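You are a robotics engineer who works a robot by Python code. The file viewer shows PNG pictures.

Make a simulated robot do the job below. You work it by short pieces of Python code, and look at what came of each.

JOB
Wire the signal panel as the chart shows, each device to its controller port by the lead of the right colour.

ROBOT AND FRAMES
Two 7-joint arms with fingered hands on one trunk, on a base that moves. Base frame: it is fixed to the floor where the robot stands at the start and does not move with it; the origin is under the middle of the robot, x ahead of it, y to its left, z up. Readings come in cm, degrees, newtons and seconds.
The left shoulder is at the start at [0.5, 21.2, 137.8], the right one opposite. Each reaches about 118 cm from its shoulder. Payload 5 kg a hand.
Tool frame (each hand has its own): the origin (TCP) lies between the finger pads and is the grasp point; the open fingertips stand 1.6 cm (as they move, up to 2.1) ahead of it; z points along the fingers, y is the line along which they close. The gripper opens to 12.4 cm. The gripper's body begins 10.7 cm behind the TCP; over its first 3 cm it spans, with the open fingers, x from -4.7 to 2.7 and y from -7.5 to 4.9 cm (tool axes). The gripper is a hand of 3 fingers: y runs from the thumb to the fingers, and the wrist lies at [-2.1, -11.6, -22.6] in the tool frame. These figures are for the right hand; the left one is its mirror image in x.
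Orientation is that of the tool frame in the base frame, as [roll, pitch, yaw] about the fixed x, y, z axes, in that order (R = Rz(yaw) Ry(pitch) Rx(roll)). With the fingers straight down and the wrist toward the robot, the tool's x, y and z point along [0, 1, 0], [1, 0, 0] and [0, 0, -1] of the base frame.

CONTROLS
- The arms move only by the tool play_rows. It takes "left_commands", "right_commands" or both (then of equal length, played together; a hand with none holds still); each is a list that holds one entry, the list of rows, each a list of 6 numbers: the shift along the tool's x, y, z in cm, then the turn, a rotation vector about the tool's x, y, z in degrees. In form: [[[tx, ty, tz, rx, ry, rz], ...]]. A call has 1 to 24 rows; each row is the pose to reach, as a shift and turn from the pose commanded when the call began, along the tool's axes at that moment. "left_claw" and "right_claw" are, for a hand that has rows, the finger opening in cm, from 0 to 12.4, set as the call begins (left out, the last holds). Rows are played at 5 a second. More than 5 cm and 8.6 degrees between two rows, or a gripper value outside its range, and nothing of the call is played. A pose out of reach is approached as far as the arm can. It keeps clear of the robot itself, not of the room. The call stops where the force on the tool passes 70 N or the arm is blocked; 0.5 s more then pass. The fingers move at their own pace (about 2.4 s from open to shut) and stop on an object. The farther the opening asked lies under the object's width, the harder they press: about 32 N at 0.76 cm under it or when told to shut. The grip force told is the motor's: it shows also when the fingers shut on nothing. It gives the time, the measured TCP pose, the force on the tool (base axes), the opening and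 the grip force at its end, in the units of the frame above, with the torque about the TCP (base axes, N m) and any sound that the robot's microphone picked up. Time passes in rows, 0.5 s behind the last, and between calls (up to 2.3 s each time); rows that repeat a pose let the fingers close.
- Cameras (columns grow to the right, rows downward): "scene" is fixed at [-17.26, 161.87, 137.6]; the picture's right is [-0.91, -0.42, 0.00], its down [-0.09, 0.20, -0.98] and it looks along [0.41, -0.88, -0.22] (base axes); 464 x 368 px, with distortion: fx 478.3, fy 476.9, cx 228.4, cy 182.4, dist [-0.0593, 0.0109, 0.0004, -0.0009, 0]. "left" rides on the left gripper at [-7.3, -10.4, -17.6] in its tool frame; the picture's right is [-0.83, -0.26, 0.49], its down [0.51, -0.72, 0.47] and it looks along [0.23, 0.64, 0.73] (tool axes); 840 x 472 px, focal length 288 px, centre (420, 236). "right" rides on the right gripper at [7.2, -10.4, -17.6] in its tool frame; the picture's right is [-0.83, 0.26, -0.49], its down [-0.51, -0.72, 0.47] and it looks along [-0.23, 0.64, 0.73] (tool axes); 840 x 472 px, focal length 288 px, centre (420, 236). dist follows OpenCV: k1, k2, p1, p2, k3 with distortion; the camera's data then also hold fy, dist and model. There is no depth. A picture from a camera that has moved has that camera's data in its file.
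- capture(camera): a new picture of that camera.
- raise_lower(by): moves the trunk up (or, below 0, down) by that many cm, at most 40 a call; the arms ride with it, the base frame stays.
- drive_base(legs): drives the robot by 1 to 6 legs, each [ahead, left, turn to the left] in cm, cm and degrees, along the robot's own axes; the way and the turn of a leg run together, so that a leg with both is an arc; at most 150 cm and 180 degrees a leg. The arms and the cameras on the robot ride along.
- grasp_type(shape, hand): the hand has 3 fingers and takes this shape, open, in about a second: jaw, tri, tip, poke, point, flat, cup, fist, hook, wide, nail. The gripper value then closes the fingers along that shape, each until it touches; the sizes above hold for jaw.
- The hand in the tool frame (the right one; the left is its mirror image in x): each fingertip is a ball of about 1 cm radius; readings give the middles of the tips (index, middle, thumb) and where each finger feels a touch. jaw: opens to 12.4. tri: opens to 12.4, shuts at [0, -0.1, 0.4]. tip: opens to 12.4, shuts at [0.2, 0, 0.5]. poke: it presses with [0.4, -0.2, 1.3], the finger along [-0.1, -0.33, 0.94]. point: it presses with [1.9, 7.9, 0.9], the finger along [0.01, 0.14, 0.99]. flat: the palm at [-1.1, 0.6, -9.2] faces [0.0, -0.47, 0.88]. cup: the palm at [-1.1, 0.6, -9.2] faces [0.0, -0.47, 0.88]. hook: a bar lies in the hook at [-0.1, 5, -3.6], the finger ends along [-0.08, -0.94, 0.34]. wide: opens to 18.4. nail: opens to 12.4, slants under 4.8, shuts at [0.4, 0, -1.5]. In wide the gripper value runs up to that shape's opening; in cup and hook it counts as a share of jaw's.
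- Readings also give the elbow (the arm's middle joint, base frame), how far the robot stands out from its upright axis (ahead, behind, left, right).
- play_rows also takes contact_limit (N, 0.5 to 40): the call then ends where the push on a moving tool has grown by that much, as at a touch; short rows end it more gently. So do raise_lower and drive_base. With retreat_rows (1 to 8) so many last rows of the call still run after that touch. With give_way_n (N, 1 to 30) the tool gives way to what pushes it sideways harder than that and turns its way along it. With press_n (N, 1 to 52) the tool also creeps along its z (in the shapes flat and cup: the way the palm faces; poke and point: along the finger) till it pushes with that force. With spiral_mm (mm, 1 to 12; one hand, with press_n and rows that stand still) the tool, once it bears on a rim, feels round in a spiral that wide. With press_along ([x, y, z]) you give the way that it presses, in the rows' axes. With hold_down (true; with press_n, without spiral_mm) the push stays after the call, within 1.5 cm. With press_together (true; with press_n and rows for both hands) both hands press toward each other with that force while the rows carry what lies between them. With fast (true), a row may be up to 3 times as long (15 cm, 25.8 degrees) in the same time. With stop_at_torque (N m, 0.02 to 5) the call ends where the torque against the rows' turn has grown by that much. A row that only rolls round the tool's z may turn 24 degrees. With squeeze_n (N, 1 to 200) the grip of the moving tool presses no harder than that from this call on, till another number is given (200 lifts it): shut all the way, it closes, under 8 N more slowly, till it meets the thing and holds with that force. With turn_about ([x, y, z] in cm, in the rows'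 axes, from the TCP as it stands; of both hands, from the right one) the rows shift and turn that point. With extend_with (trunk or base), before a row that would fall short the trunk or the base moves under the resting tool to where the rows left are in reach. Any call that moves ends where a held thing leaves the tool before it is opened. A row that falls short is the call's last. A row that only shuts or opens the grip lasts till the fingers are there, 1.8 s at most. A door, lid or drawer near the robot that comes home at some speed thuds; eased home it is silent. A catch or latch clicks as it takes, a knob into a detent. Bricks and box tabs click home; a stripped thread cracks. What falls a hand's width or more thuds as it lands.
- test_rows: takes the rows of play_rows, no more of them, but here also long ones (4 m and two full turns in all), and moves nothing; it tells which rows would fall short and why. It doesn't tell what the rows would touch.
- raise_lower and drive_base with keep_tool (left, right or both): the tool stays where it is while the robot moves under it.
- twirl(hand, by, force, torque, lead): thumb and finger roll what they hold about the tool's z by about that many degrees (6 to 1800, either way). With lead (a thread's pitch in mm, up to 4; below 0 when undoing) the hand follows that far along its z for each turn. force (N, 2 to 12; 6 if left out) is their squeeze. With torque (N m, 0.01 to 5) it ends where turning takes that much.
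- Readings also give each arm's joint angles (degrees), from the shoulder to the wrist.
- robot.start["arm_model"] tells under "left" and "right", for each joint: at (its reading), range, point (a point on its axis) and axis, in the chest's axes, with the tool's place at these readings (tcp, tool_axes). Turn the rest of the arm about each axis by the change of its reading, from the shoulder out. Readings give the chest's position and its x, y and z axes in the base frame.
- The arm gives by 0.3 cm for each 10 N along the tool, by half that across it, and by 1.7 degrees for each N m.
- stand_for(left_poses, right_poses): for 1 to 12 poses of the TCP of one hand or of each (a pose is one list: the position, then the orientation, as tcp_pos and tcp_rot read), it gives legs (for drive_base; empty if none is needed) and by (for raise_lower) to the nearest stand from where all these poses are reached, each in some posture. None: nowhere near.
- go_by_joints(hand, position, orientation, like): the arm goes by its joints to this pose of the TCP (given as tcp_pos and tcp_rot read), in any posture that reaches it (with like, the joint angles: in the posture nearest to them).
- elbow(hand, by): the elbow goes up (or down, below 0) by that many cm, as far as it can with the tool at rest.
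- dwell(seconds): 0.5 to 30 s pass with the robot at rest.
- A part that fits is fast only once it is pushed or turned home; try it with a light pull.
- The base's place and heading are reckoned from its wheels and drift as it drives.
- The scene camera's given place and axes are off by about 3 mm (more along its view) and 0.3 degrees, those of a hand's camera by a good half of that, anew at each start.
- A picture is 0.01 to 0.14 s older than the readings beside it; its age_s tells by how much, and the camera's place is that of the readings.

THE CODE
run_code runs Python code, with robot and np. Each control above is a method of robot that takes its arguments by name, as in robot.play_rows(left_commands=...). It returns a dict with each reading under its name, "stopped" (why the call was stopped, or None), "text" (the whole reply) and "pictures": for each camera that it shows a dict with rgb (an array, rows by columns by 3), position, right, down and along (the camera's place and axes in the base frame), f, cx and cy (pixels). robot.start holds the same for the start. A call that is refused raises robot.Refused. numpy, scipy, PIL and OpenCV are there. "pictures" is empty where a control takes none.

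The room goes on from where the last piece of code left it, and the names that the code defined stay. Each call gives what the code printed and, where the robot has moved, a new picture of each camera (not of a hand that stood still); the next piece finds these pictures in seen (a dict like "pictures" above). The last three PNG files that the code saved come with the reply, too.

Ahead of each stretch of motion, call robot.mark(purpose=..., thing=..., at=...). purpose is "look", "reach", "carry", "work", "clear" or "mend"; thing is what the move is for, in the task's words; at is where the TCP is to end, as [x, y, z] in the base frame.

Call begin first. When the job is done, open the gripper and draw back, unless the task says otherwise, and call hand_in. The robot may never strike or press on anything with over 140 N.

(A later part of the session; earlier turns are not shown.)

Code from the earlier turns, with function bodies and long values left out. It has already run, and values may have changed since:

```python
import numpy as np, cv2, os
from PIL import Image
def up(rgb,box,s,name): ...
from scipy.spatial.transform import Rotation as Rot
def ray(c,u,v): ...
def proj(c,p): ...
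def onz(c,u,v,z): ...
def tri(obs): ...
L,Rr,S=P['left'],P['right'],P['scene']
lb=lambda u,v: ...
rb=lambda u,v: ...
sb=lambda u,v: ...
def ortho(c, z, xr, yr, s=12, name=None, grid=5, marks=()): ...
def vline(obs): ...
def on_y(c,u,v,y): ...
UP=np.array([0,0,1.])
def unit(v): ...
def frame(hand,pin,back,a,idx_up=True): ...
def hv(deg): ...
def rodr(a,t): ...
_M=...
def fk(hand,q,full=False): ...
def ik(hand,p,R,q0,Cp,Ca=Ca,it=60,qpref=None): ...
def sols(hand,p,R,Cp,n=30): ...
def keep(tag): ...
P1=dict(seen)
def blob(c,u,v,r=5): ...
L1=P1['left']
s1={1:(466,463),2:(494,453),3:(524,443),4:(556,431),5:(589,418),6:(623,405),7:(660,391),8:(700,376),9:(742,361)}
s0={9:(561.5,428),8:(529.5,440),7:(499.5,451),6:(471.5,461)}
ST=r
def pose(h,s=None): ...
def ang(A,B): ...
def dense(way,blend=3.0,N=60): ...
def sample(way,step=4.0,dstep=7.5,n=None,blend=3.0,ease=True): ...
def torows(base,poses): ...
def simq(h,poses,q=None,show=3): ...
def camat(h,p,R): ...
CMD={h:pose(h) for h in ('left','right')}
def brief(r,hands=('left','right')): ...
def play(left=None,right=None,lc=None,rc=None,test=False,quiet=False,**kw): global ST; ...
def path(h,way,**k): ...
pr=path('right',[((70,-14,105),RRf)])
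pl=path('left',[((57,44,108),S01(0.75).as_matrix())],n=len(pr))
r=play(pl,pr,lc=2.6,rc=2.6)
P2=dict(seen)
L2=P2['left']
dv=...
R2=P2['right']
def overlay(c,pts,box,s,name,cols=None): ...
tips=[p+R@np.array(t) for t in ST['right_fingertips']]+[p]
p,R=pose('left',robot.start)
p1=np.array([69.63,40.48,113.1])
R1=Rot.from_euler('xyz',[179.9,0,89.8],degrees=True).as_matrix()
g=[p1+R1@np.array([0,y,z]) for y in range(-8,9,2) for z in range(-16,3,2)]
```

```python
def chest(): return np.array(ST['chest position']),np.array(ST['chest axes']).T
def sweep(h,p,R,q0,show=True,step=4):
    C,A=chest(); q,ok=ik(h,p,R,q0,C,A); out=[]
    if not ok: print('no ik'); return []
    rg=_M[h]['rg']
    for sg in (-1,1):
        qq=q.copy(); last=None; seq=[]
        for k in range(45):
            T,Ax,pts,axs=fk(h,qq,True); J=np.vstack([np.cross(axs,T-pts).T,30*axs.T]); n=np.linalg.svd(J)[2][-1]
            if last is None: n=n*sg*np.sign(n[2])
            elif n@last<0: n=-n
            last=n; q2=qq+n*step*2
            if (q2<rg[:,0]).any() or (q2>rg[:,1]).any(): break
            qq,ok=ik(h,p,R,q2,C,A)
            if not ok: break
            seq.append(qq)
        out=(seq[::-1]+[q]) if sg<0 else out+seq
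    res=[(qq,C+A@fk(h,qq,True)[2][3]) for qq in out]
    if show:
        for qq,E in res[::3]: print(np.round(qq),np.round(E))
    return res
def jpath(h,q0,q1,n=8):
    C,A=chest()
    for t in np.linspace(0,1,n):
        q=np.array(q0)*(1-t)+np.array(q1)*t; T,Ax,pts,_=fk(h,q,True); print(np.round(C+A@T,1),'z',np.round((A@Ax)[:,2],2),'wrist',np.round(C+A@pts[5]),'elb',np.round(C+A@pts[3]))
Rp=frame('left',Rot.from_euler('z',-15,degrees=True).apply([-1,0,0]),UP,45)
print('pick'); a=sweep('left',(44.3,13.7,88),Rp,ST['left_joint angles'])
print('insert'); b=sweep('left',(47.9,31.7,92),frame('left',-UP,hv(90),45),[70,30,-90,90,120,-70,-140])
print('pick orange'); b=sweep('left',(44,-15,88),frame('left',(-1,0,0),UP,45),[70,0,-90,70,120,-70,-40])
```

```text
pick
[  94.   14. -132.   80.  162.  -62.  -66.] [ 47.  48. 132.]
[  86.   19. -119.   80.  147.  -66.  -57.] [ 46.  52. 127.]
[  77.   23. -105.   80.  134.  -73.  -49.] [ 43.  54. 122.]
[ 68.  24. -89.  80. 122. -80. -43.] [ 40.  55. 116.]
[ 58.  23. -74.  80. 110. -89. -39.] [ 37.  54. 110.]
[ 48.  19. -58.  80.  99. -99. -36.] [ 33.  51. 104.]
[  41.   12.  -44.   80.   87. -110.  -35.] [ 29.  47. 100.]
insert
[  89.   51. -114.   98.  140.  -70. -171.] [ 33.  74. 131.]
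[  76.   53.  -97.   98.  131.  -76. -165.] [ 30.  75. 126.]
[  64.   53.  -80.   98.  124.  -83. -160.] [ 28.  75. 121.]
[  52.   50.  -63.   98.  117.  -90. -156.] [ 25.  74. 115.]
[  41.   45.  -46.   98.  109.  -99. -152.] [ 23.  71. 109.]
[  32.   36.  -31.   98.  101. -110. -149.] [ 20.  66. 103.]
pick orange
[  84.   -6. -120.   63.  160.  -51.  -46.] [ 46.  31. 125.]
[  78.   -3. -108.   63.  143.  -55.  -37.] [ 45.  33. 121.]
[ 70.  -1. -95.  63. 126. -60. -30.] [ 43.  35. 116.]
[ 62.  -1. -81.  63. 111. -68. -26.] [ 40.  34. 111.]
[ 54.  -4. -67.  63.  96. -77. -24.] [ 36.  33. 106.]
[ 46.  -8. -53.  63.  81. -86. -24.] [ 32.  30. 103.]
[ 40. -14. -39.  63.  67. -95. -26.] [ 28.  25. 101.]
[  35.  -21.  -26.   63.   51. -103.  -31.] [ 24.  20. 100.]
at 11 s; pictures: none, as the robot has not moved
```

```python
C,A=chest()
q1,ok=ik('left',(44.3,13.5,95),Rp,[77,23,-105,80,134,-73,-49],C,A); print(ok,q1)
jpath('left',ST['left_joint angles'],q1)
def eul(R): return [float(x) for x in Rot.from_matrix(R).as_euler('xyz',degrees=True)]
def gbj(h,p,R,like):
    global ST
    r=robot.go_by_joints(hand=h,position=[float(x) for x in p],orientation=eul(R),like=[float(x) for x in like]); ST=r
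    m=pose(h); print('err',m[0]-p,ang(m[1],R)); CMD[h]=m if (r['stopped'] or np.linalg.norm(m[0]-p)>0.3) else (np.array(p,float),R); brief(r,[h]); return r
```

```text
True [  82.06   25.04 -103.15   86.24  135.61  -73.14  -44.09]
[ 56.9  44.  108.1] z [-0.62 -0.13 -0.77] wrist [ 68.  58. 126.] elb [ 27.  72. 115.]
[ 56.5  36.9 106.7] z [-0.63 -0.1  -0.77] wrist [ 70.  51. 123.] elb [ 30.  70. 115.]
[ 55.2  30.5 105.4] z [-0.65 -0.06 -0.76] wrist [ 70.  44. 121.] elb [ 33.  67. 116.]
[ 53.3  24.8 103.9] z [-0.66 -0.02 -0.75] wrist [ 70.  37. 119.] elb [ 36.  65. 117.]
[ 51.1  20.2 102.1] z [-0.68  0.03 -0.74] wrist [ 69.  31. 117.] elb [ 38.  63. 119.]
[ 48.6  16.7 100.1] z [-0.68  0.08 -0.73] wrist [ 67.  26. 115.] elb [ 40.  61. 121.]
[46.3 14.4 97.7] z [-0.69  0.13 -0.72] wrist [ 66.  22. 112.] elb [ 42.  58. 123.]
[44.3 13.5 95. ] z [-0.68  0.18 -0.71] wrist [ 64.  20. 109.] elb [ 44.  56. 125.]
at 11 s; pictures: none, as the robot has not moved
```

```python
r=gbj('left',np.array([44.3,13.5,95]),Rp,q1)
```

```text
err [0.1  0.11 0.1 ] 0.28284264067556814
t 13.7 stopped: None
left p [44.4, 13.61, 95.1] rot [179.8, 45.2, -15.0] F [-0.4, 0.3, -0.8] w 2.33 g 0.0 q [78.3, 25.7, -97.8, 86.1, 131.6, -75.8, -41.7] elb [43.02, 56.84, 122.93]
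at 14 s; pictures: scene, left
```

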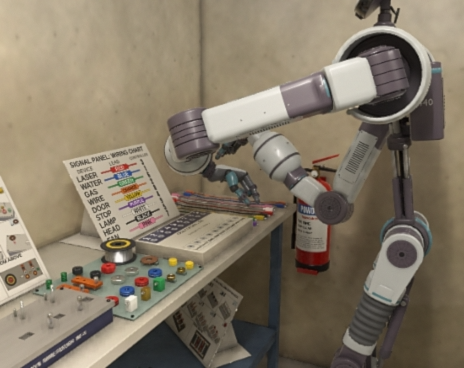

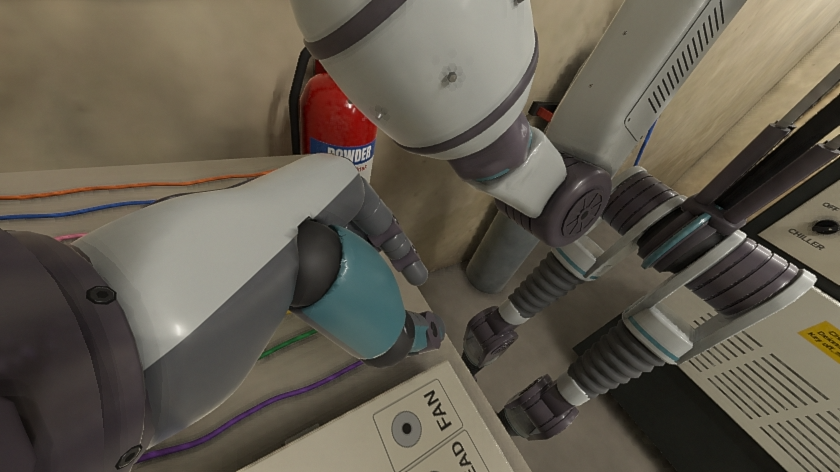

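```python
keep('pre'); L3=seen['left']
from scipy.optimize import minimize, least_squares
DIM=dict(l=2.7,w=1.4,rl=1.2,r0=0.5,r1=0.35,pl=1.2,pr=0.2)
def plugparts(c,Rm,D=None):
    D=D or DIM; l,w=D['l']/2,D['w']/2; b=0.12
    box=[]
    for sx in (-1,1):
        for sy in (-1,1):
            for sz in (-1,1): box+=[[sx*l,sy*(w-b),sz*(w-b)],[sx*(l-b),sy*w,sz*(w-b)],[sx*(l-b),sy*(w-b),sz*w]]
    t=np.linspace(0,2*np.pi,12,endpoint=False); circ=lambda x,r:[[x,r*np.cos(a),r*np.sin(a)] for a in t]
    parts=[box,circ(-l,D['r0'])+circ(-l-D['rl'],D['r1']),circ(l,D['pr'])+circ(l+D['pl'],D['pr'])]
    return [np.array(c)+np.array(p)@Rm.T for p in parts]
def Rz(d): return Rot.from_euler('z',d,degrees=True).as_matrix()
def drawplug(cam,plugs,box,s,name=None,pts=(),gain=1.0):
    im=overlay(cam,pts,box,s,None)
    if gain!=1: im=np.clip(im*gain,0,255).astype(np.uint8)
    for c,Rm in plugs:
        for part in plugparts(c,Rm):
            q=((proj(cam,part)-np.array(box[:2]))+0.5)*s-0.5
            cv2.polylines(im,[np.round(cv2.convexHull(q.astype(np.float32))*16).astype(np.int32)],True,(0,255,255),1,cv2.LINE_AA,4)
    if name: Image.fromarray(im).save(name)
    return im
def around(cam,p,r): 
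    u,v=proj(cam,p); return (int(u)-r,int(v)-r,int(u)+r,int(v)+r)
def chroma(rgb):
    x=np.asarray(rgb,float)+6; return np.log(x)-np.log(x).mean(-1,keepdims=True)
def softmask(cam,p,box,col):
    rgb=np.asarray(cam['rgb']).astype(float); H,W=rgb.shape[:2]
    pad=np.pad(rgb,((100,100),(100,100),(0,0)),mode='edge'); w=pad[box[1]+100:box[3]+100,box[0]+100:box[2]+100]
    valid=np.pad(np.ones((H,W)),100)[box[1]+100:box[3]+100,box[0]+100:box[2]+100]
    u,v=np.round(proj(cam,p)).astype(int); fg=np.median(pad[v+99:v+102,u+99:u+102].reshape(-1,3),0); bg=np.median(w.reshape(-1,3),0)
    if col in('white','black'):
        m=(w.mean(-1)-bg.mean())/(fg.mean()-bg.mean())
    else:
        b=bg/np.linalg.norm(bg); d=fg-(fg@b)*b; m=(w@d)/(d@d)
        ch=chroma(w)-chroma(bg); cf=chroma(fg)-chroma(bg); cs=(ch@cf)/(np.linalg.norm(ch,axis=-1)*np.linalg.norm(cf)+1e-6); m=m*(cs>0.9)
    return np.clip(m*1.25,0,1),valid
def render(cam,parts,box,ss=6):
    im=np.zeros(((box[3]-box[1])*ss,(box[2]-box[0])*ss),np.uint8)
    for part in parts:
        q=((proj(cam,part)-np.array(box[:2]))+0.5)*ss-0.5
        cv2.fillConvexPoly(im,np.round(cv2.convexHull(q.astype(np.float32))*16).astype(np.int32),255,cv2.LINE_AA,4)
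    return cv2.GaussianBlur(cv2.resize(im,(box[2]-box[0],box[3]-box[1]),interpolation=cv2.INTER_AREA)/255.,(0,0),0.6)
def fitplug(col,c0,yaw0,cams,fitz=False,fitdim=False):
    data=[]
    for cam in cams:
        dist=(np.array(c0)-cam['position'])@cam['along']; box=around(cam,c0,int(cam['f']*3.6/dist)+3); m,valid=softmask(cam,c0,box,col)
        near=cv2.dilate((render(cam,plugparts(c0,Rz(yaw0))[:2],box)>0.3).astype(np.uint8),np.ones((2*int(cam['f']*0.6/dist)+3,)*2,np.uint8))
        data.append((cam,box,m,valid*near))
    def un(x):
        D=dict(DIM)
        if fitdim: D['l']+=x[4]; D['w']+=x[5]
        return np.array(c0)+[x[0],x[1],x[3] if fitz else 0],yaw0+x[2]*20,D
    def res(x):
        c,y,D=un(x); parts=plugparts(c,Rz(y),D)[:2]
        return np.concatenate([((render(cam,parts,box)-m)*v).ravel() for cam,box,m,v in data])
    x=np.zeros(6)
    for it in range(12):
        r0=res(x); J=np.array([(res(x+e*0.05)-res(x-e*0.05))/0.1 for e in np.eye(6)]).T
        x-=np.linalg.solve(J.T@J+0.5*np.eye(6),J.T@r0)
    c,y,D=un(x); return c,y,D
for col,c0,cams in [('orange',(86.3,-15.4,87.3),[L,Rr,L2,R2,P1['right']]),('blue',(85.6,-12.3,87.3),[L,Rr,L1,L2,R2,P1['right']]),('pink',(89.15,-8.2,87.3),[L,Rr,L1,L2,R2,P1['right']]),('red',(85.9,-1.5,87.3),[L,Rr,L1,L2,R2,P1['right']])]:
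    c,y,D=fitplug(col,c0,0,cams,True,True); print(col,c,round(y,1),round(D['l'],2),round(D['w'],2))
    c,y,D=fitplug(col,c0,0,[k for k in cams if any(k is j for j in (L,L1,L2))],True,True); print('   left only',c,round(y,1),round(D['l'],2),round(D['w'],2))
    if col=='pink': cp,yp=c,y
drawplug(R2,[(cp,Rz(yp))],(270,320,380,472),8,'a.png'); drawplug(L1,[(cp,Rz(yp))],(700,40,840,140),9,'b.png')
```

```text
orange [ 86.54 -15.63  87.07] -0.7 2.85 1.25
   left only [ 86.41 -15.52  87.07] -0.2 2.96 1.23
blue [ 85.8  -12.64  86.51] -0.6 2.88 1.32
   left only [ 85.75 -12.67  86.43] -0.3 2.93 1.32
pink [89.5  -8.69 86.58] -1.1 2.98 1.28
   left only [89.36 -8.61 86.61] -0.7 2.94 1.29
red [86.17 -1.63 86.85] -4.4 2.83 1.37
   left only [86.2  -1.69 86.69] -1.8 2.84 1.26
at 14 s; pictures: a.png, b.png
```

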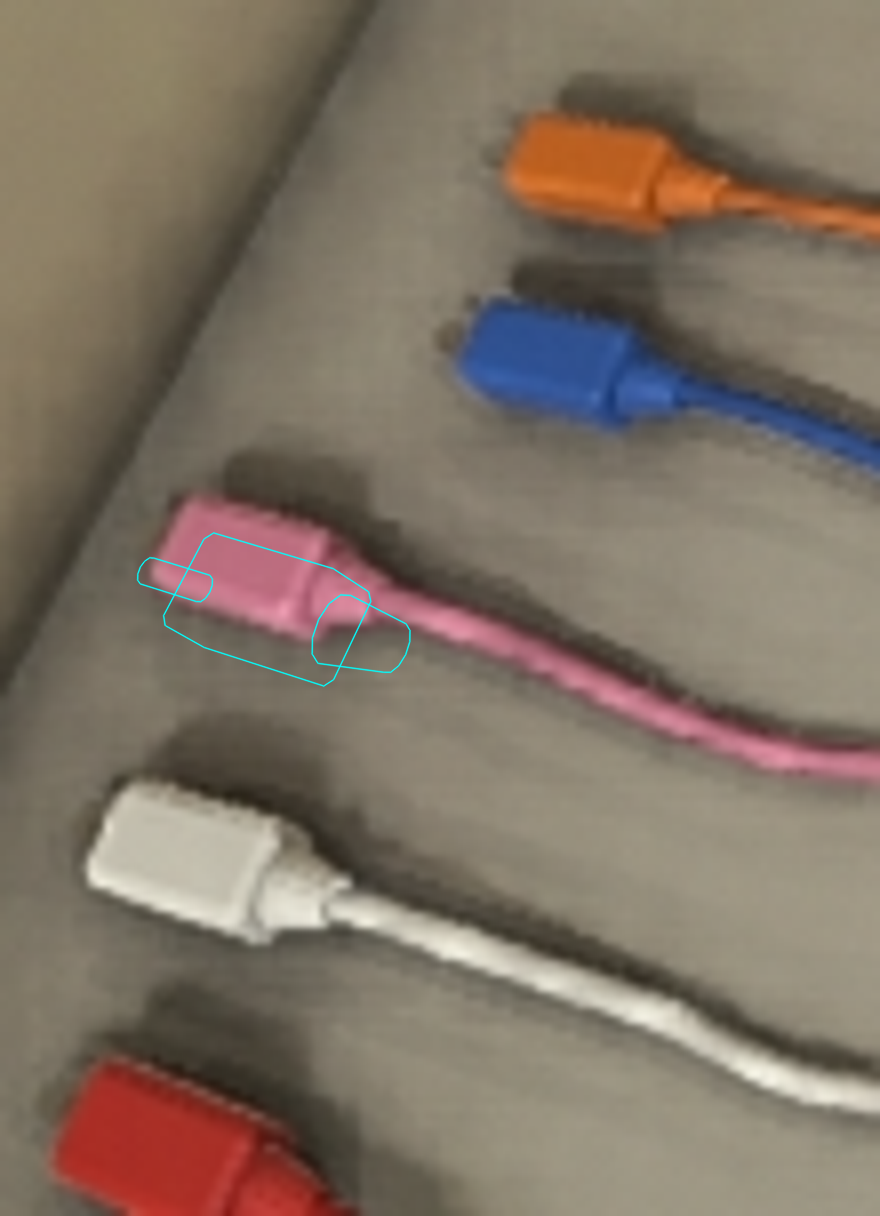

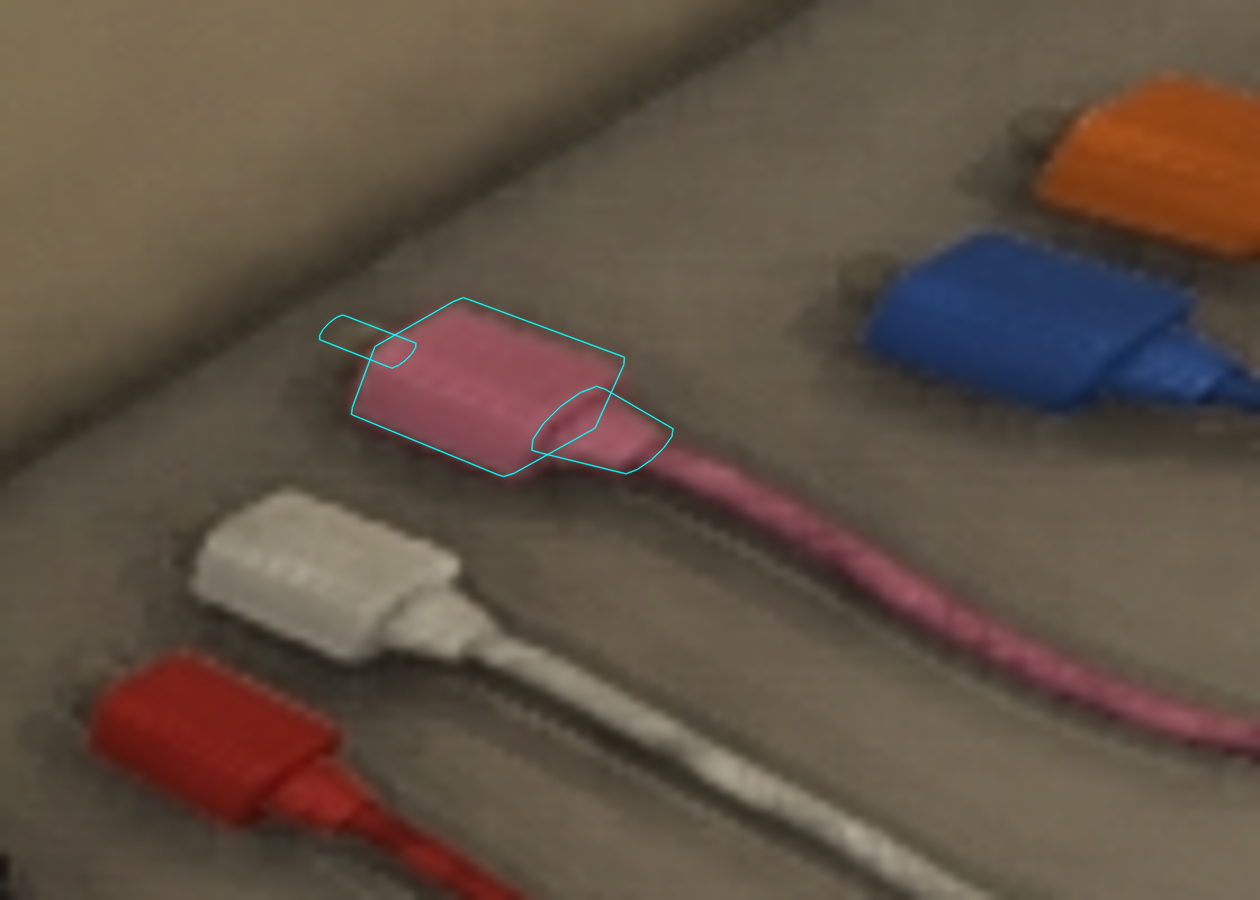

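```python
def cap(name):
    global ST
    r=robot.capture(camera=name); c=r['pictures'][name]; c['hand']=name
    if name!='scene': c['tool']=pose(name,r) if name+'_tcp_pos' in r else None
    return c,r
R3,rr=cap('right'); print(rr.keys()); L3b,rl=cap('left')
print(R2['position'],R3['position'],R2['along'],R3['along'],R2['age_s']); print(L3['position'],L3b['position'])
DIM.update(l=2.8,w=1.3,rl=1.1,r0=0.5,r1=0.33,pl=1.0)
FAR0=dict(purple=(86.6,13.7),green=(89.2,10.3),yellow=(87,6.3),black=(86.9,2.6),red=(86.1,-1.6),white=(87.9,-4.6),pink=(89.3,-8.4),blue=(85.7,-12.4),orange=(86.4,-15.5))
def cpx(cam,col,c0,yaw):
    c0=np.array(c0,float)
    for _ in range(2): c0,yaw,_d=fitplug(col,c0,yaw,[cam])
    return proj(cam,c0),c0,yaw
for cam,n in ((R2,'R2'),(R3,'R3')):
    for col in ('orange','blue','pink','white'):
        print(n,col,cpx(cam,col,FAR0[col]+(87.1,),0))
```

```text
dict_keys(['stopped', 'text', 'taken', 'pictures'])
[ 62.69  -3.84 122.5 ] [ 62.62  -3.96 122.65] [ 0.36 -0.64 -0.68] [ 0.35 -0.64 -0.68] 0.022
[ 54.27  21.78 112.59] [ 54.27  21.78 112.59]
R2 orange (array([344.41, 340.99]), array([ 86.7 , -16.18,  87.1 ]), np.float64(0.9369171709579294))
R2 blue (array([339.15, 365.09]), array([ 85.87, -12.97,  87.1 ]), np.float64(-0.06304359507678786))
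R2 pink (array([301.55, 390.43]), array([89.57, -9.04, 87.1 ]), np.float64(0.160513246913888))
R2 white (array([294.02, 427.25]), array([88.14, -5.23, 87.1 ]), np.float64(0.9670109674195544))
R3 orange (array([343.28, 342.07]), array([ 86.68, -16.31,  87.1 ]), np.float64(0.8389286805510161))
R3 blue (array([338.19, 366.33]), array([ 85.82, -13.08,  87.1 ]), np.float64(-0.03617206804819029))
R3 pink (array([300.38, 391.99]), array([89.55, -9.13, 87.1 ]), np.float64(0.4325822664333896))
R3 white (array([295.75, 455.04]), array([86.25, -3.23, 87.1 ]), np.float64(-9.91668107601003))
at 14 s; pictures: none, as the robot has not moved
```

```python
R1=P1['right']
VIEWS={'L0':(L,'left',0),'R0':(Rr,'right',0),'L1':(L1,'left',1),'R1':(R1,'right',1),'L2':(L2,'left',1),'R3':(R3,'right',1),'L3':(L3b,'left',1)}
OBS=[]
vis={'L0':['green','yellow','black','red','white','pink','blue','orange'],'R0':['purple','green','yellow','black','red','white','pink','blue','orange'],'L1':['yellow','black','red','white','pink','blue'],'R1':['purple','green','yellow','black','red','white','pink','blue','orange'],'L2':['pink','blue','orange'],'R3':['orange','blue','pink']}
for vn,cols in vis.items():
    for col in cols:
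        uv,c,y=cpx(VIEWS[vn][0],col,FAR0[col]+(87.1,),0); OBS.append((vn,'far_'+col,uv,0.5)); print(vn,col,c,round(y,1))
for k in s0: OBS.append(('L0','c%d'%k,np.array(blob(L,*s0[k])),0.3))
for k in s1: OBS.append(('L1','c%d'%k,np.array(blob(L1,*s1[k])),0.3))
for k,uv in {1:(355,412),2:(364,375),9:(401,210)}.items(): OBS.append(('L2','c%d'%k,np.array(blob(L2,*uv,r=4)),0.3))
for i,k in enumerate(dv): OBS.append(('L2','d%d'%(i+1),np.array(blob(L2,*dv[k],r=4)),0.3))
OBS.append(('L3','d9',np.array(blob(L3b,407,428,r=8)),0.3))
```

```text
L0 green [89.4  10.34 87.1 ] 0.4
L0 yellow [87.01  6.32 87.1 ] 0.1
L0 black [86.95  2.53 87.1 ] 4.0
L0 red [86.19 -1.59 87.1 ] -1.5
L0 white [87.9  -4.66 87.1 ] 1.0
L0 pink [89.26 -8.41 87.1 ] -0.3
L0 blue [ 85.63 -12.3   87.1 ] 0.2
L0 orange [ 86.43 -15.49  87.1 ] 0.7
R0 purple [86.9  14.16 87.1 ] 0.9
R0 green [89.32 10.68 87.1 ] 2.5
R0 yellow [86.97  6.62 87.1 ] 0.9
R0 black [86.89  2.53 87.1 ] -0.2
R0 red [86.15 -1.3  87.1 ] 1.0
R0 white [87.94 -4.36 87.1 ] 1.9
R0 pink [89.28 -8.17 87.1 ] -0.5
R0 blue [ 85.65 -12.09  87.1 ] 0.7
R0 orange [ 86.45 -15.31  87.1 ] -0.1
L1 yellow [86.7   6.52 87.1 ] -0.5
L1 black [86.47  3.   87.1 ] 1.7
L1 red [85.81 -1.28 87.1 ] -1.5
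L1 white [87.5  -4.37 87.1 ] 0.7
L1 pink [88.92 -8.05 87.1 ] -0.3
L1 blue [ 85.25 -11.92  87.1 ] -0.3
R1 purple [87.07 13.99 87.1 ] 1.2
R1 green [89.51 10.49 87.1 ] 2.3
R1 yellow [87.12  6.42 87.1 ] 0.7
R1 black [87.01  2.53 87.1 ] 0.1
R1 red [86.37 -1.51 87.1 ] -1.6
R1 white [88.16 -4.57 87.1 ] 0.8
R1 pink [89.56 -8.36 87.1 ] 0.9
R1 blue [ 85.72 -12.29  87.1 ] 0.6
R1 orange [ 86.61 -15.46  87.1 ] 0.7
L2 pink [88.98 -8.16 87.1 ] 0.9
L2 blue [ 85.28 -11.87  87.1 ] 3.3
L2 orange [ 86.14 -15.47  87.1 ] -5.4
R3 orange [ 86.68 -16.31  87.1 ] 0.8
R3 blue [ 85.82 -13.08  87.1 ] -0.0
R3 pink [89.55 -9.13 87.1 ] 0.4
at 14 s; pictures: none, as the robot has not moved
```

```python
def adj(cam,x,drift=None,n=None):
    c=dict(cam); B=np.array([cam['right'],cam['down'],cam['along']]).T
    p=cam['position']+B@x[:3]; B=B@Rot.from_rotvec(np.radians(x[3:6])).as_matrix()
    if n is not None: p=p+n[:3]; B=Rot.from_rotvec(np.radians(n[3:])).as_matrix()@B
    if drift is not None: p=Rz(drift[2])@p+[drift[0],drift[1],0]; B=Rz(drift[2])@B
    c.update(position=p,right=B[:,0],down=B[:,1],along=B[:,2]); return c
def BA(verbose=True):
    global MOUNT,PT,GEO
    vn=list(VIEWS); free=sorted({o[1] for o in OBS if o[1][0] not in 'cd'})
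    init={}
    for f in free:
        o=[o for o in OBS if o[1]==f][0]; init[f]=onz(VIEWS[o[0]][0],*o[2],87.1)[:2]
    x0=np.r_[np.zeros(15),[60.2,47.95,35.4,3.74,90.3,0,87.1],np.concatenate([init[f] for f in free]),np.zeros(6*len(vn))]
    def un(x):
        g=x[15:22]; pt={f:np.r_[x[22+2*i:24+2*i],g[6]] for i,f in enumerate(free)}
        for k in range(1,10):
            for nm,xx in (('c',g[0]),('d',g[1])): pt[nm+str(k)]=np.array([54,g[2],g[4]])+Rz(g[5])@[xx-54,(5-k)*g[3],0]
        ns=x[22+2*len(free):].reshape(-1,6)
        cams={v:adj(VIEWS[v][0],x[:6] if VIEWS[v][1]=='left' else x[6:12],x[12:15] if VIEWS[v][2]==0 else None,ns[i]) for i,v in enumerate(vn)}
        return pt,cams,ns
    def res(x):
        pt,cams,ns=un(x)
        return np.r_[np.concatenate([(proj(cams[v],pt[f])-uv)/s for v,f,uv,s in OBS]),x[:12]/0.18,x[12:15]/0.3,ns.ravel()/0.06]
    s=least_squares(res,x0,loss='soft_l1'); x=s.x; PT,cams,ns=un(x); MOUNT=dict(left=x[:6],right=x[6:12]); GEO=x[15:22]
    if verbose:
        sd=np.sqrt(np.diag(np.linalg.inv(s.jac.T@s.jac)))
        print('mount',MOUNT,'drift',x[12:15],'geo',GEO); print('sd',sd[:22])
        for v in vn:
            e=np.array([proj(cams[v],PT[f])-uv for vv,f,uv,s in OBS if vv==v]); print(v,len(e),np.sqrt((e**2).mean()).round(2),ns[vn.index(v)])
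        for f in free: print(f,PT[f])
BA()
```

```text
mount {'left': array([ 0.07,  0.02, -0.07,  0.  ,  0.02, -0.13]), 'right': array([ 0.12,  0.24,  0.03, -0.25,  0.2 ,  0.07])} drift [-0.03 -0.12 -0.08] geo [60.19 47.72 35.21  3.79 89.9  -0.04 86.57]
sd [0.07 0.14 0.09 0.1  0.1  0.1  0.17 0.25 0.15 0.25 0.18 0.15 0.1  0.15 0.1  0.06 0.07 0.08 0.01 0.19 0.11 0.26]
L0 12 0.11 [-0.03  0.02 -0.09  0.03  0.05  0.  ]
R0 9 0.36 [ 0.03 -0.03  0.01 -0.02 -0.03 -0.02]
L1 15 0.32 [ 0.01 -0.03  0.09 -0.05 -0.02  0.02]
R1 9 0.2 [-0.02  0.01 -0.01  0.01  0.02  0.  ]
L2 15 0.15 [ 0.03 -0.   -0.   -0.02 -0.03  0.  ]
R3 3 0.1 [ 0.    0.01 -0.    0.01 -0.    0.01]
L3 1 0.03 [-0.02  0.01  0.01  0.    0.01 -0.  ]
far_black [87.11  2.1  86.57]
far_blue [ 85.74 -12.86  86.57]
far_green [89.55 10.03 86.57]
far_orange [ 86.56 -16.11  86.57]
far_pink [89.47 -8.92 86.57]
far_purple [87.12 13.56 86.57]
far_red [86.32 -2.02 86.57]
far_white [88.05 -5.15 86.57]
far_yellow [87.16  5.95 86.57]
at 14 s; pictures: none, as the robot has not moved
```

```python
def cc(cam,h): return adj(cam,MOUNT[h])
L2c,L3c=cc(L2,'left'),cc(L3b,'left')
ZP=86.6
NEAR={}
npx=dict(green=(533,783),yellow=(577,750),black=(577,705),red=(592,672),white=(566,613),pink=(540,577),blue=(594,555),orange=(585,519),purple=(582,855))
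for col,(u,v) in npx.items():
    c0=onz(L2c,340+u/4-0.38,v/4-0.38,ZP)
    if col!='purple': uv,c,y=cpx(L2c,col,c0,180)
    else: c,y=c0,180
    NEAR[col]=(c,y); print(col,c0,c,round(y,1))
NEAR['purple']=(np.array([NEAR['purple'][0][0],13.3,ZP]),180)
drawplug(L2c,[(c,Rz(y)) for c,y in NEAR.values()],(440,115,510,230),10,'a.png',gain=1.3)
ortho(L3c,86.3,(36,66),(2,26),36,'b.png',grid=1)
ortho(L2c,86.3,(36,66),(2,26),36,'c.png',grid=1)
```

```text
green [46.54  9.2  86.6 ] [46.58  9.15 86.6 ] 181.4
yellow [44.17  5.95 86.6 ] [44.19  6.02 86.6 ] 180.7
black [44.17  2.3  86.6 ] [44.21  2.21 86.6 ] 179.3
red [43.28 -0.85 86.6 ] [43.38 -0.89 86.6 ] 178.2
white [44.85 -5.77 86.6 ] [44.92 -5.86 86.6 ] 182.7
pink [46.52 -8.75 86.6 ] [46.57 -8.75 86.6 ] 182.4
blue [ 43.06 -12.41  86.6 ] [ 42.79 -12.54  86.6 ] 182.3
orange [ 43.63 -16.21  86.6 ] [ 43.66 -16.29  86.6 ] 183.4
purple [43.91 13.5  86.6 ] [43.91 13.5  86.6 ] 180
at 14 s; pictures: a.png, b.png, c.png
```

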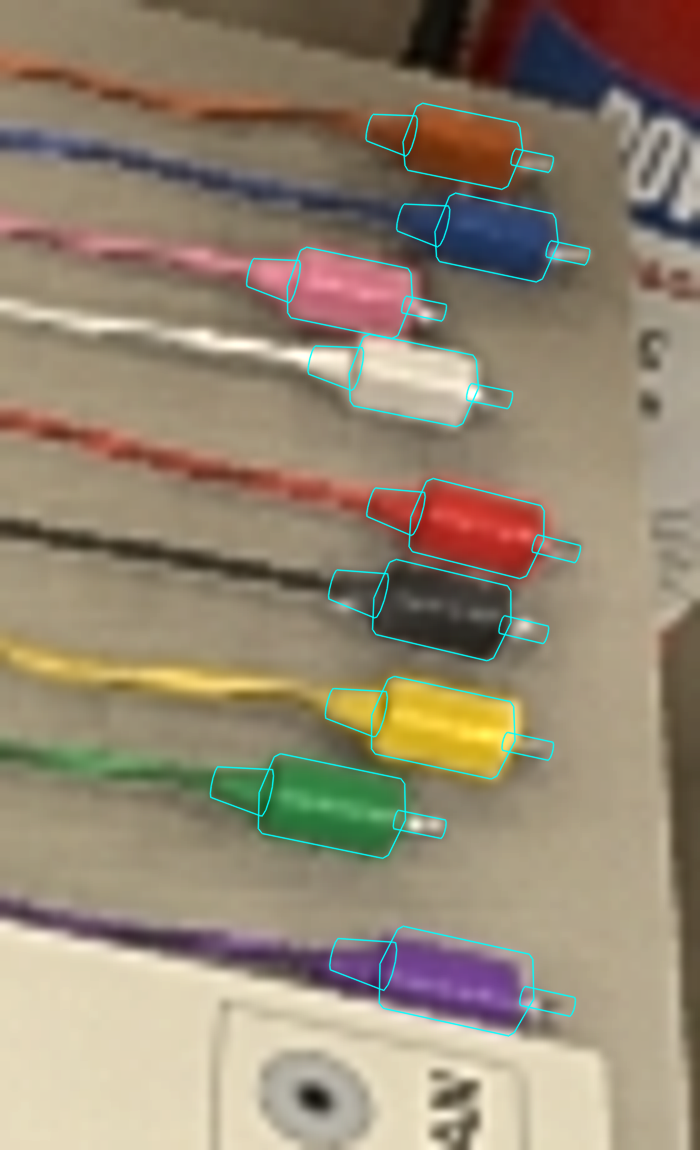

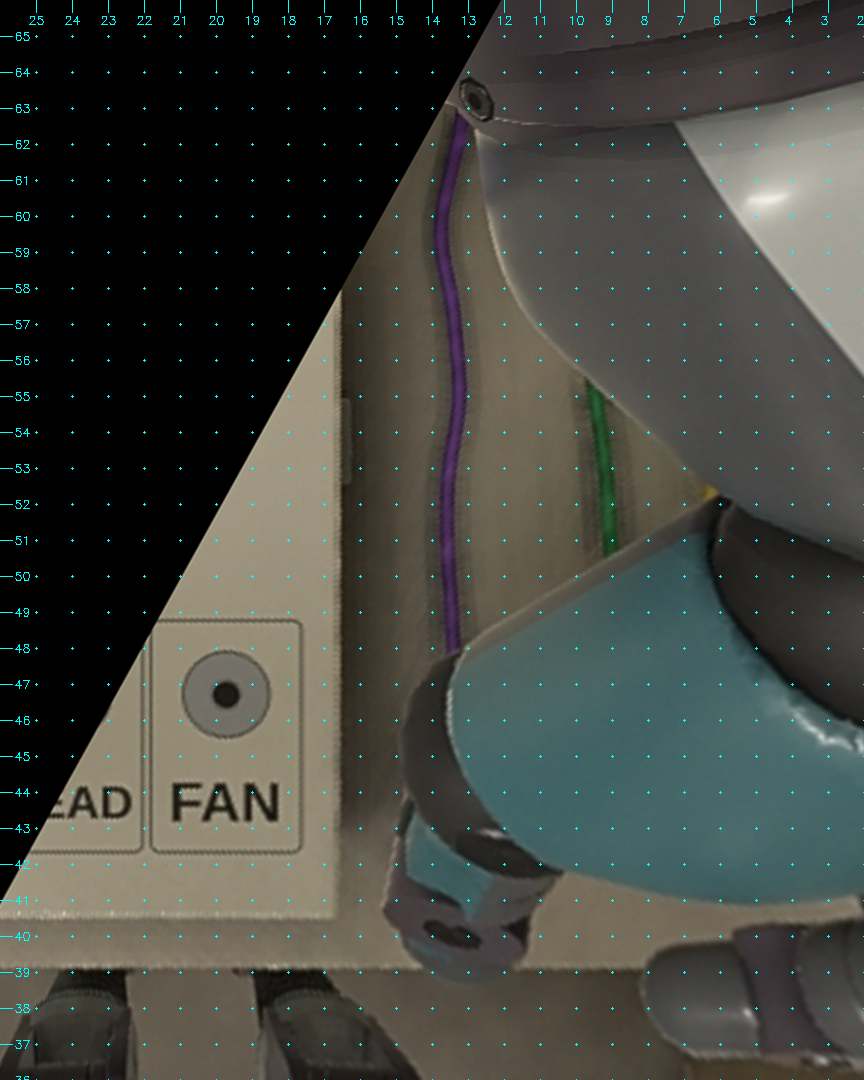

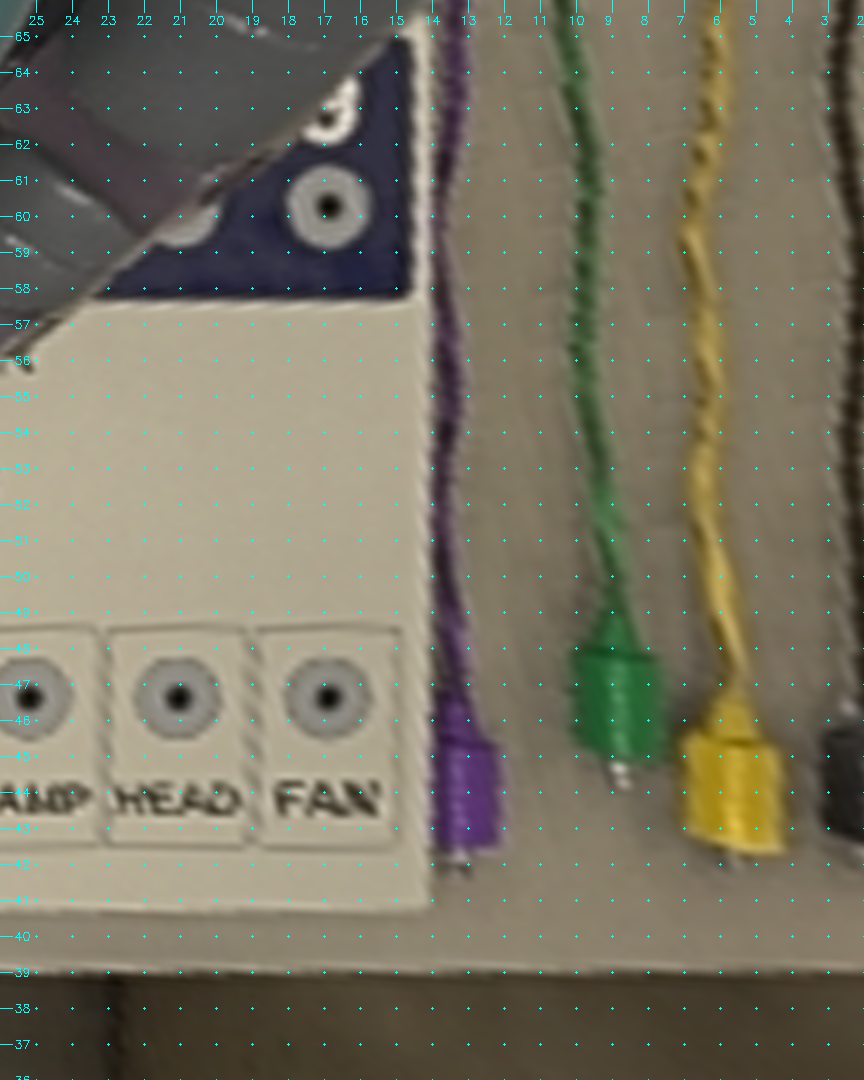

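```python
DIM['pl']=0.75
NEAR['purple']=(np.array([44.05,13.6,86.65]),180)
def mid(h):
    t=np.array(ST[h+'_fingertips']); return (t[0]+t[2])/2
tp=np.array([44.05,13.3,87.0])-Rp@mid('left'); print(tp)
robot.mark(purpose='reach',thing='purple lead, near plug',at=[float(x) for x in tp])
pl=path('left',[(tp+[0,0,3],Rp)],step=2.5)+[(tp+[0,0,z],Rp) for z in (2.2,1.5,1.0,0.7,0.45,0.2,0,-0.2,-0.4)]
r=play(pl,contact_limit=3); print(r['left_fingertips'],r['left_torque'])
```

```text
[44.48 13.12 87.29]
left err [-0.   -0.12  1.25] 0.15
t 17.4 stopped: stopped in row 9 (left hand): the force on the tool changed by as much as was asked; the commanded pose now lies on the row's line, as far along as the tool got
left p [44.48, 13.0, 88.14] rot [179.9, 45.0, -15.2] F [-0.8, -3.8, -0.2] w 2.48 g 0.0 q [74.5, 22.6, -99.9, 79.5, 130.2, -74.8, -46.8] elb [42.22, 54.16, 119.62]
  | left_touch: [-, -, [-0.21, -4.8, -2.69]]
  | left joints allow a turn about the tool's z of: [90.0, -70.0]
  | stopped in row 9 (left hand): the force on the tool changed by as much as was asked; the commanded pose now lies on the row's line, as far along as the tool got
[[-0.2, 2.29, 0.6], [1.28, -0.45, -5.57], [-0.09, -2.31, 0.35]] [0.0, 0.03, -0.08]
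at 17 s; pictures: scene, left
```

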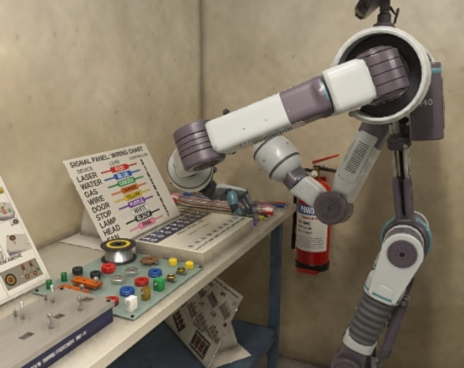

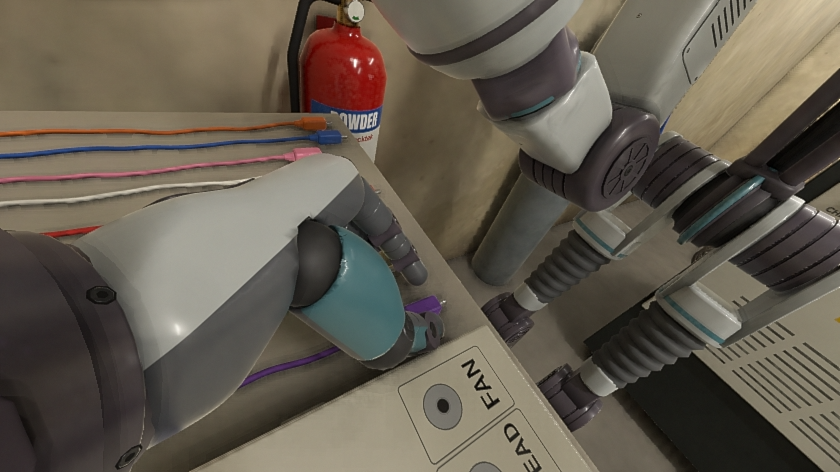

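```python
def tipsw(h):
    p,R=pose(h); return [p+R@np.array(t) for t in ST[h+'_fingertips']]
c4=cc(seen['left'],'left'); L4=seen['left']
drawplug(c4,[(NEAR['purple'][0],Rz(180))],(370,250,480,360),9,'a.png',pts=tipsw('left'),gain=1.5)
print(tipsw('left'))
print(onz(c4,*blob(c4,443,405,r=9),89.9),PT['d9'])
```

```text
[array([43.34, 10.94, 87.86]), array([49.27, 12.17, 91.17]), array([44.78, 15.31, 87.95])]
[47.67 19.97 89.9 ] [47.71 20.04 89.9 ]
at 17 s; pictures: a.png
```

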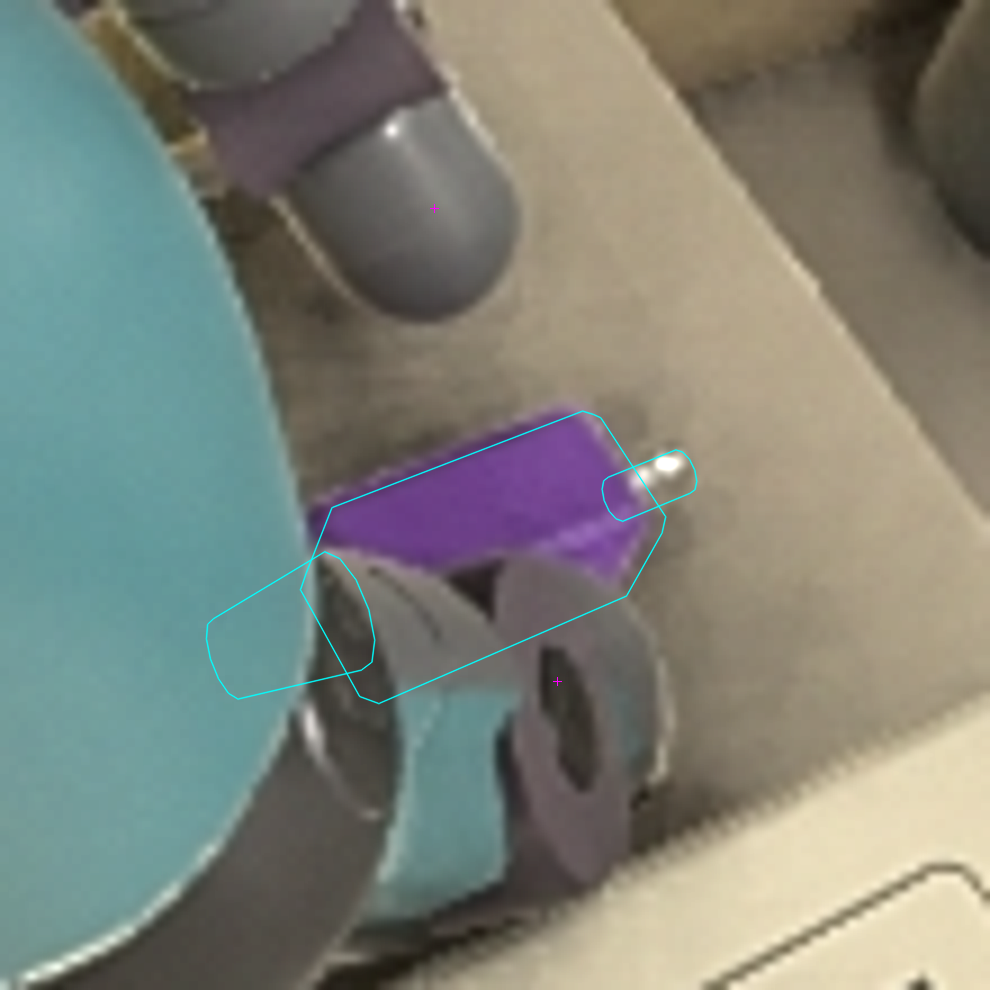

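```python
Rp2=frame('left',Rz(-18)@[-1,0,0],UP,45)
th=np.array(ST['left_fingertips'][2]); t0=tipsw('left')[2]
goal=np.array([44.92,15.27,87.0])-Rp2@th; print(goal)
p,R=pose('left'); CMD['left']=(p+[0,0.1,0],R)
pl=[(goal+[0,0,z],Rp2) for z in (0.7,0.4,0.2,0.0,-0.15,-0.3,-0.45,-0.6)]
r=play(pl,contact_limit=4.5); print(r['left_fingertips'],r['left_torque'],tipsw('left'))
```

```text
[44.5  12.98 87.18]
left err [0.01 0.07 0.92] 0.18
t 18.8 stopped: stopped in row 4 (left hand): the force on the tool changed by as much as was asked; the commanded pose now lies on the row's line, as far along as the tool got
left p [44.51, 13.05, 87.5] rot [-179.8, 44.9, -17.8] F [-0.6, -0.6, 1.1] w 2.49 g 0.1 q [74.3, 21.1, -99.9, 77.7, 129.5, -77.2, -48.4] elb [42.84, 53.22, 119.17]
  | left_touch: [-, -, [0.76, -2.7, 1.62]]
  | left joints allow a turn about the tool's z of: [80.0, -70.0]
  | stopped in row 4 (left hand): the force on the tool changed by as much as was asked; the commanded pose now lies on the row's line, as far along as the tool got
[[-0.2, 2.29, 0.6], [1.28, -0.45, -5.57], [-0.01, -2.6, 0.35]] [0.09, 0.01, 0.0] [array([43.27, 11.05, 87.21]), array([49.25, 11.98, 90.54]), array([45.07, 15.6 , 87.27])]
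at 19 s; pictures: scene, left
```

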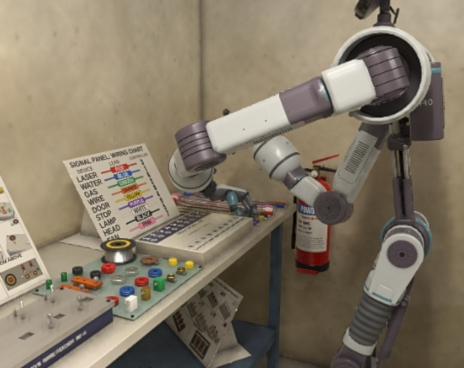

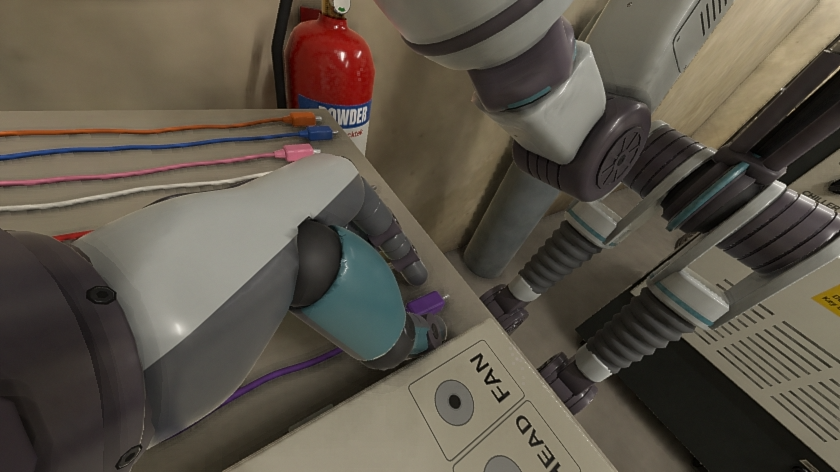

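```python
p,R=CMD['left']
r=play([(p+[0,0.05,0.03],R)],lc=0,squeeze_n=20); print(r['left_fingertips'],r['left_torque'],tipsw('left'))
c4=cc(seen['left'],'left')
drawplug(c4,[(np.array([44.2,13.25,86.55]),Rz(180))],(370,250,480,360),9,'a.png',pts=tipsw('left'),gain=1.5);
```

```text
left err [ 0.05 -0.03  0.15] 0.18
t 20.3 stopped: None
left p [44.56, 13.07, 87.68] rot [-179.9, 44.9, -17.7] F [-0.1, -0.6, 0.7] w 0.83 g 9.0 q [74.3, 21.2, -99.9, 77.8, 129.5, -77.1, -48.4] elb [42.94, 53.01, 119.36]
  | left_touch: [[-0.26, 0.59, 0.59], -, [0.11, -1.0, 0.54]]
  | left joints allow a turn about the tool's z of: [80.0, -70.0]
[[-0.41, 1.11, 0.5], [1.38, -0.43, -6.61], [0.03, -1.77, 0.27]] [0.02, -0.02, 0.0] [array([43.61, 12.21, 87.61]), array([50.06, 11.75, 91.39]), array([44.94, 14.81, 87.47])]
at 20 s; pictures: scene, left, a.png
```

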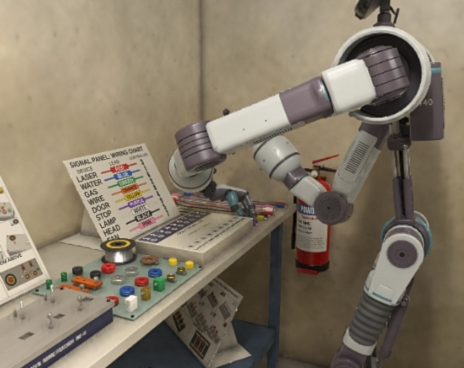

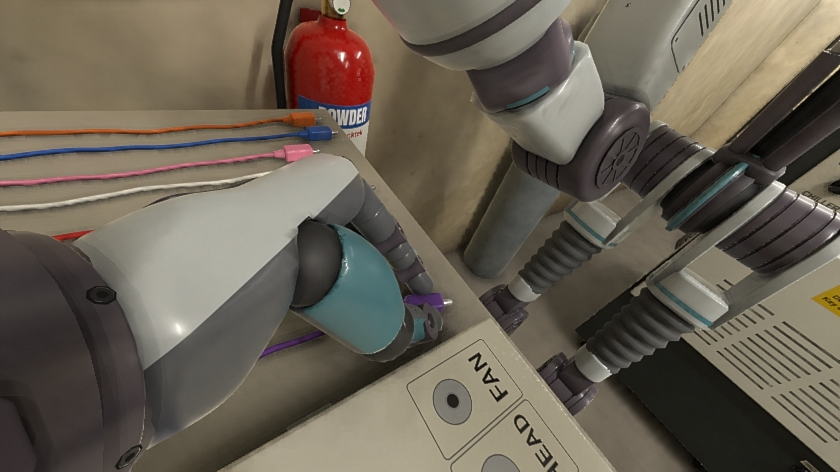

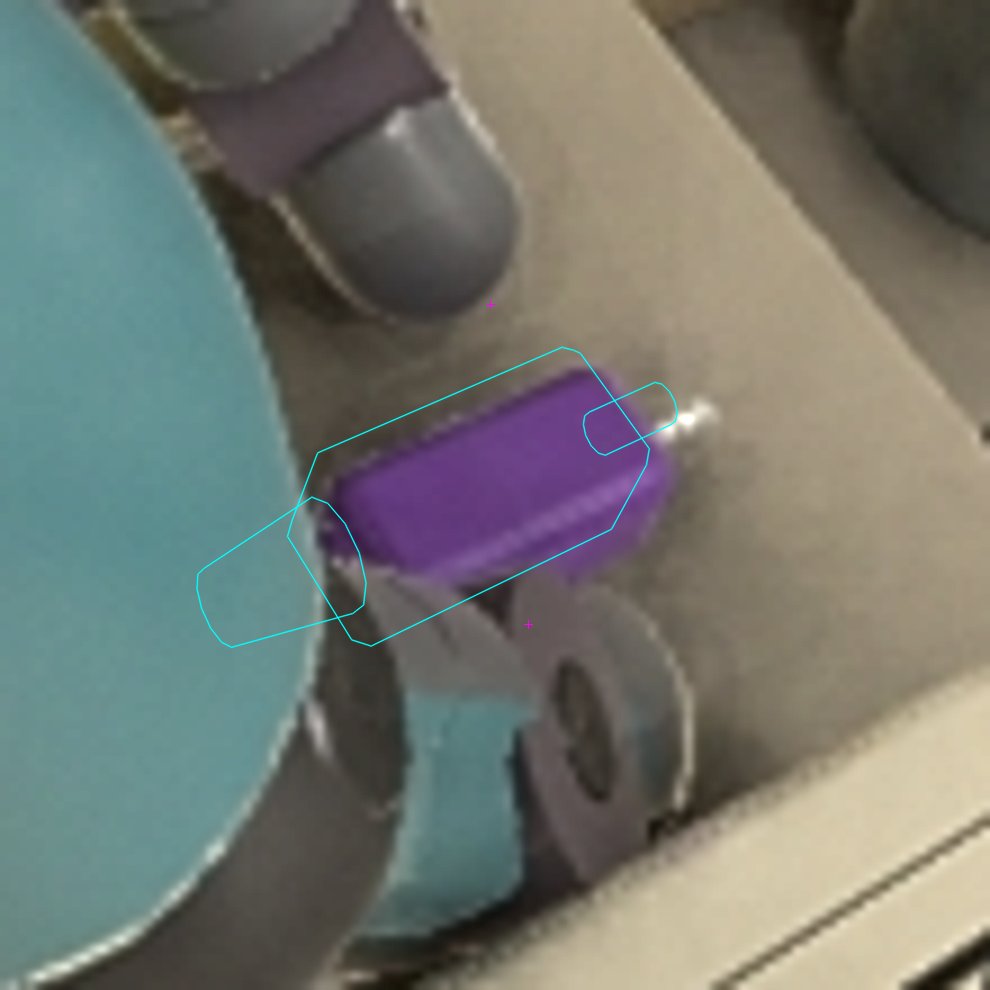

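```python
c5=cc(cap('left')[0],'left')
drawplug(c5,[(np.array([44.2,13.45,86.55]),Rz(162))],(370,250,480,360),9,'a.png',pts=tipsw('left'),gain=1.5);
up(c5['rgb'],(370,250,480,360),9,'b.png')
up(seen['scene']['rgb'],(205,170,285,235),12,'c.png')
```

```text
at 20 s; pictures: a.png, b.png, c.png
```

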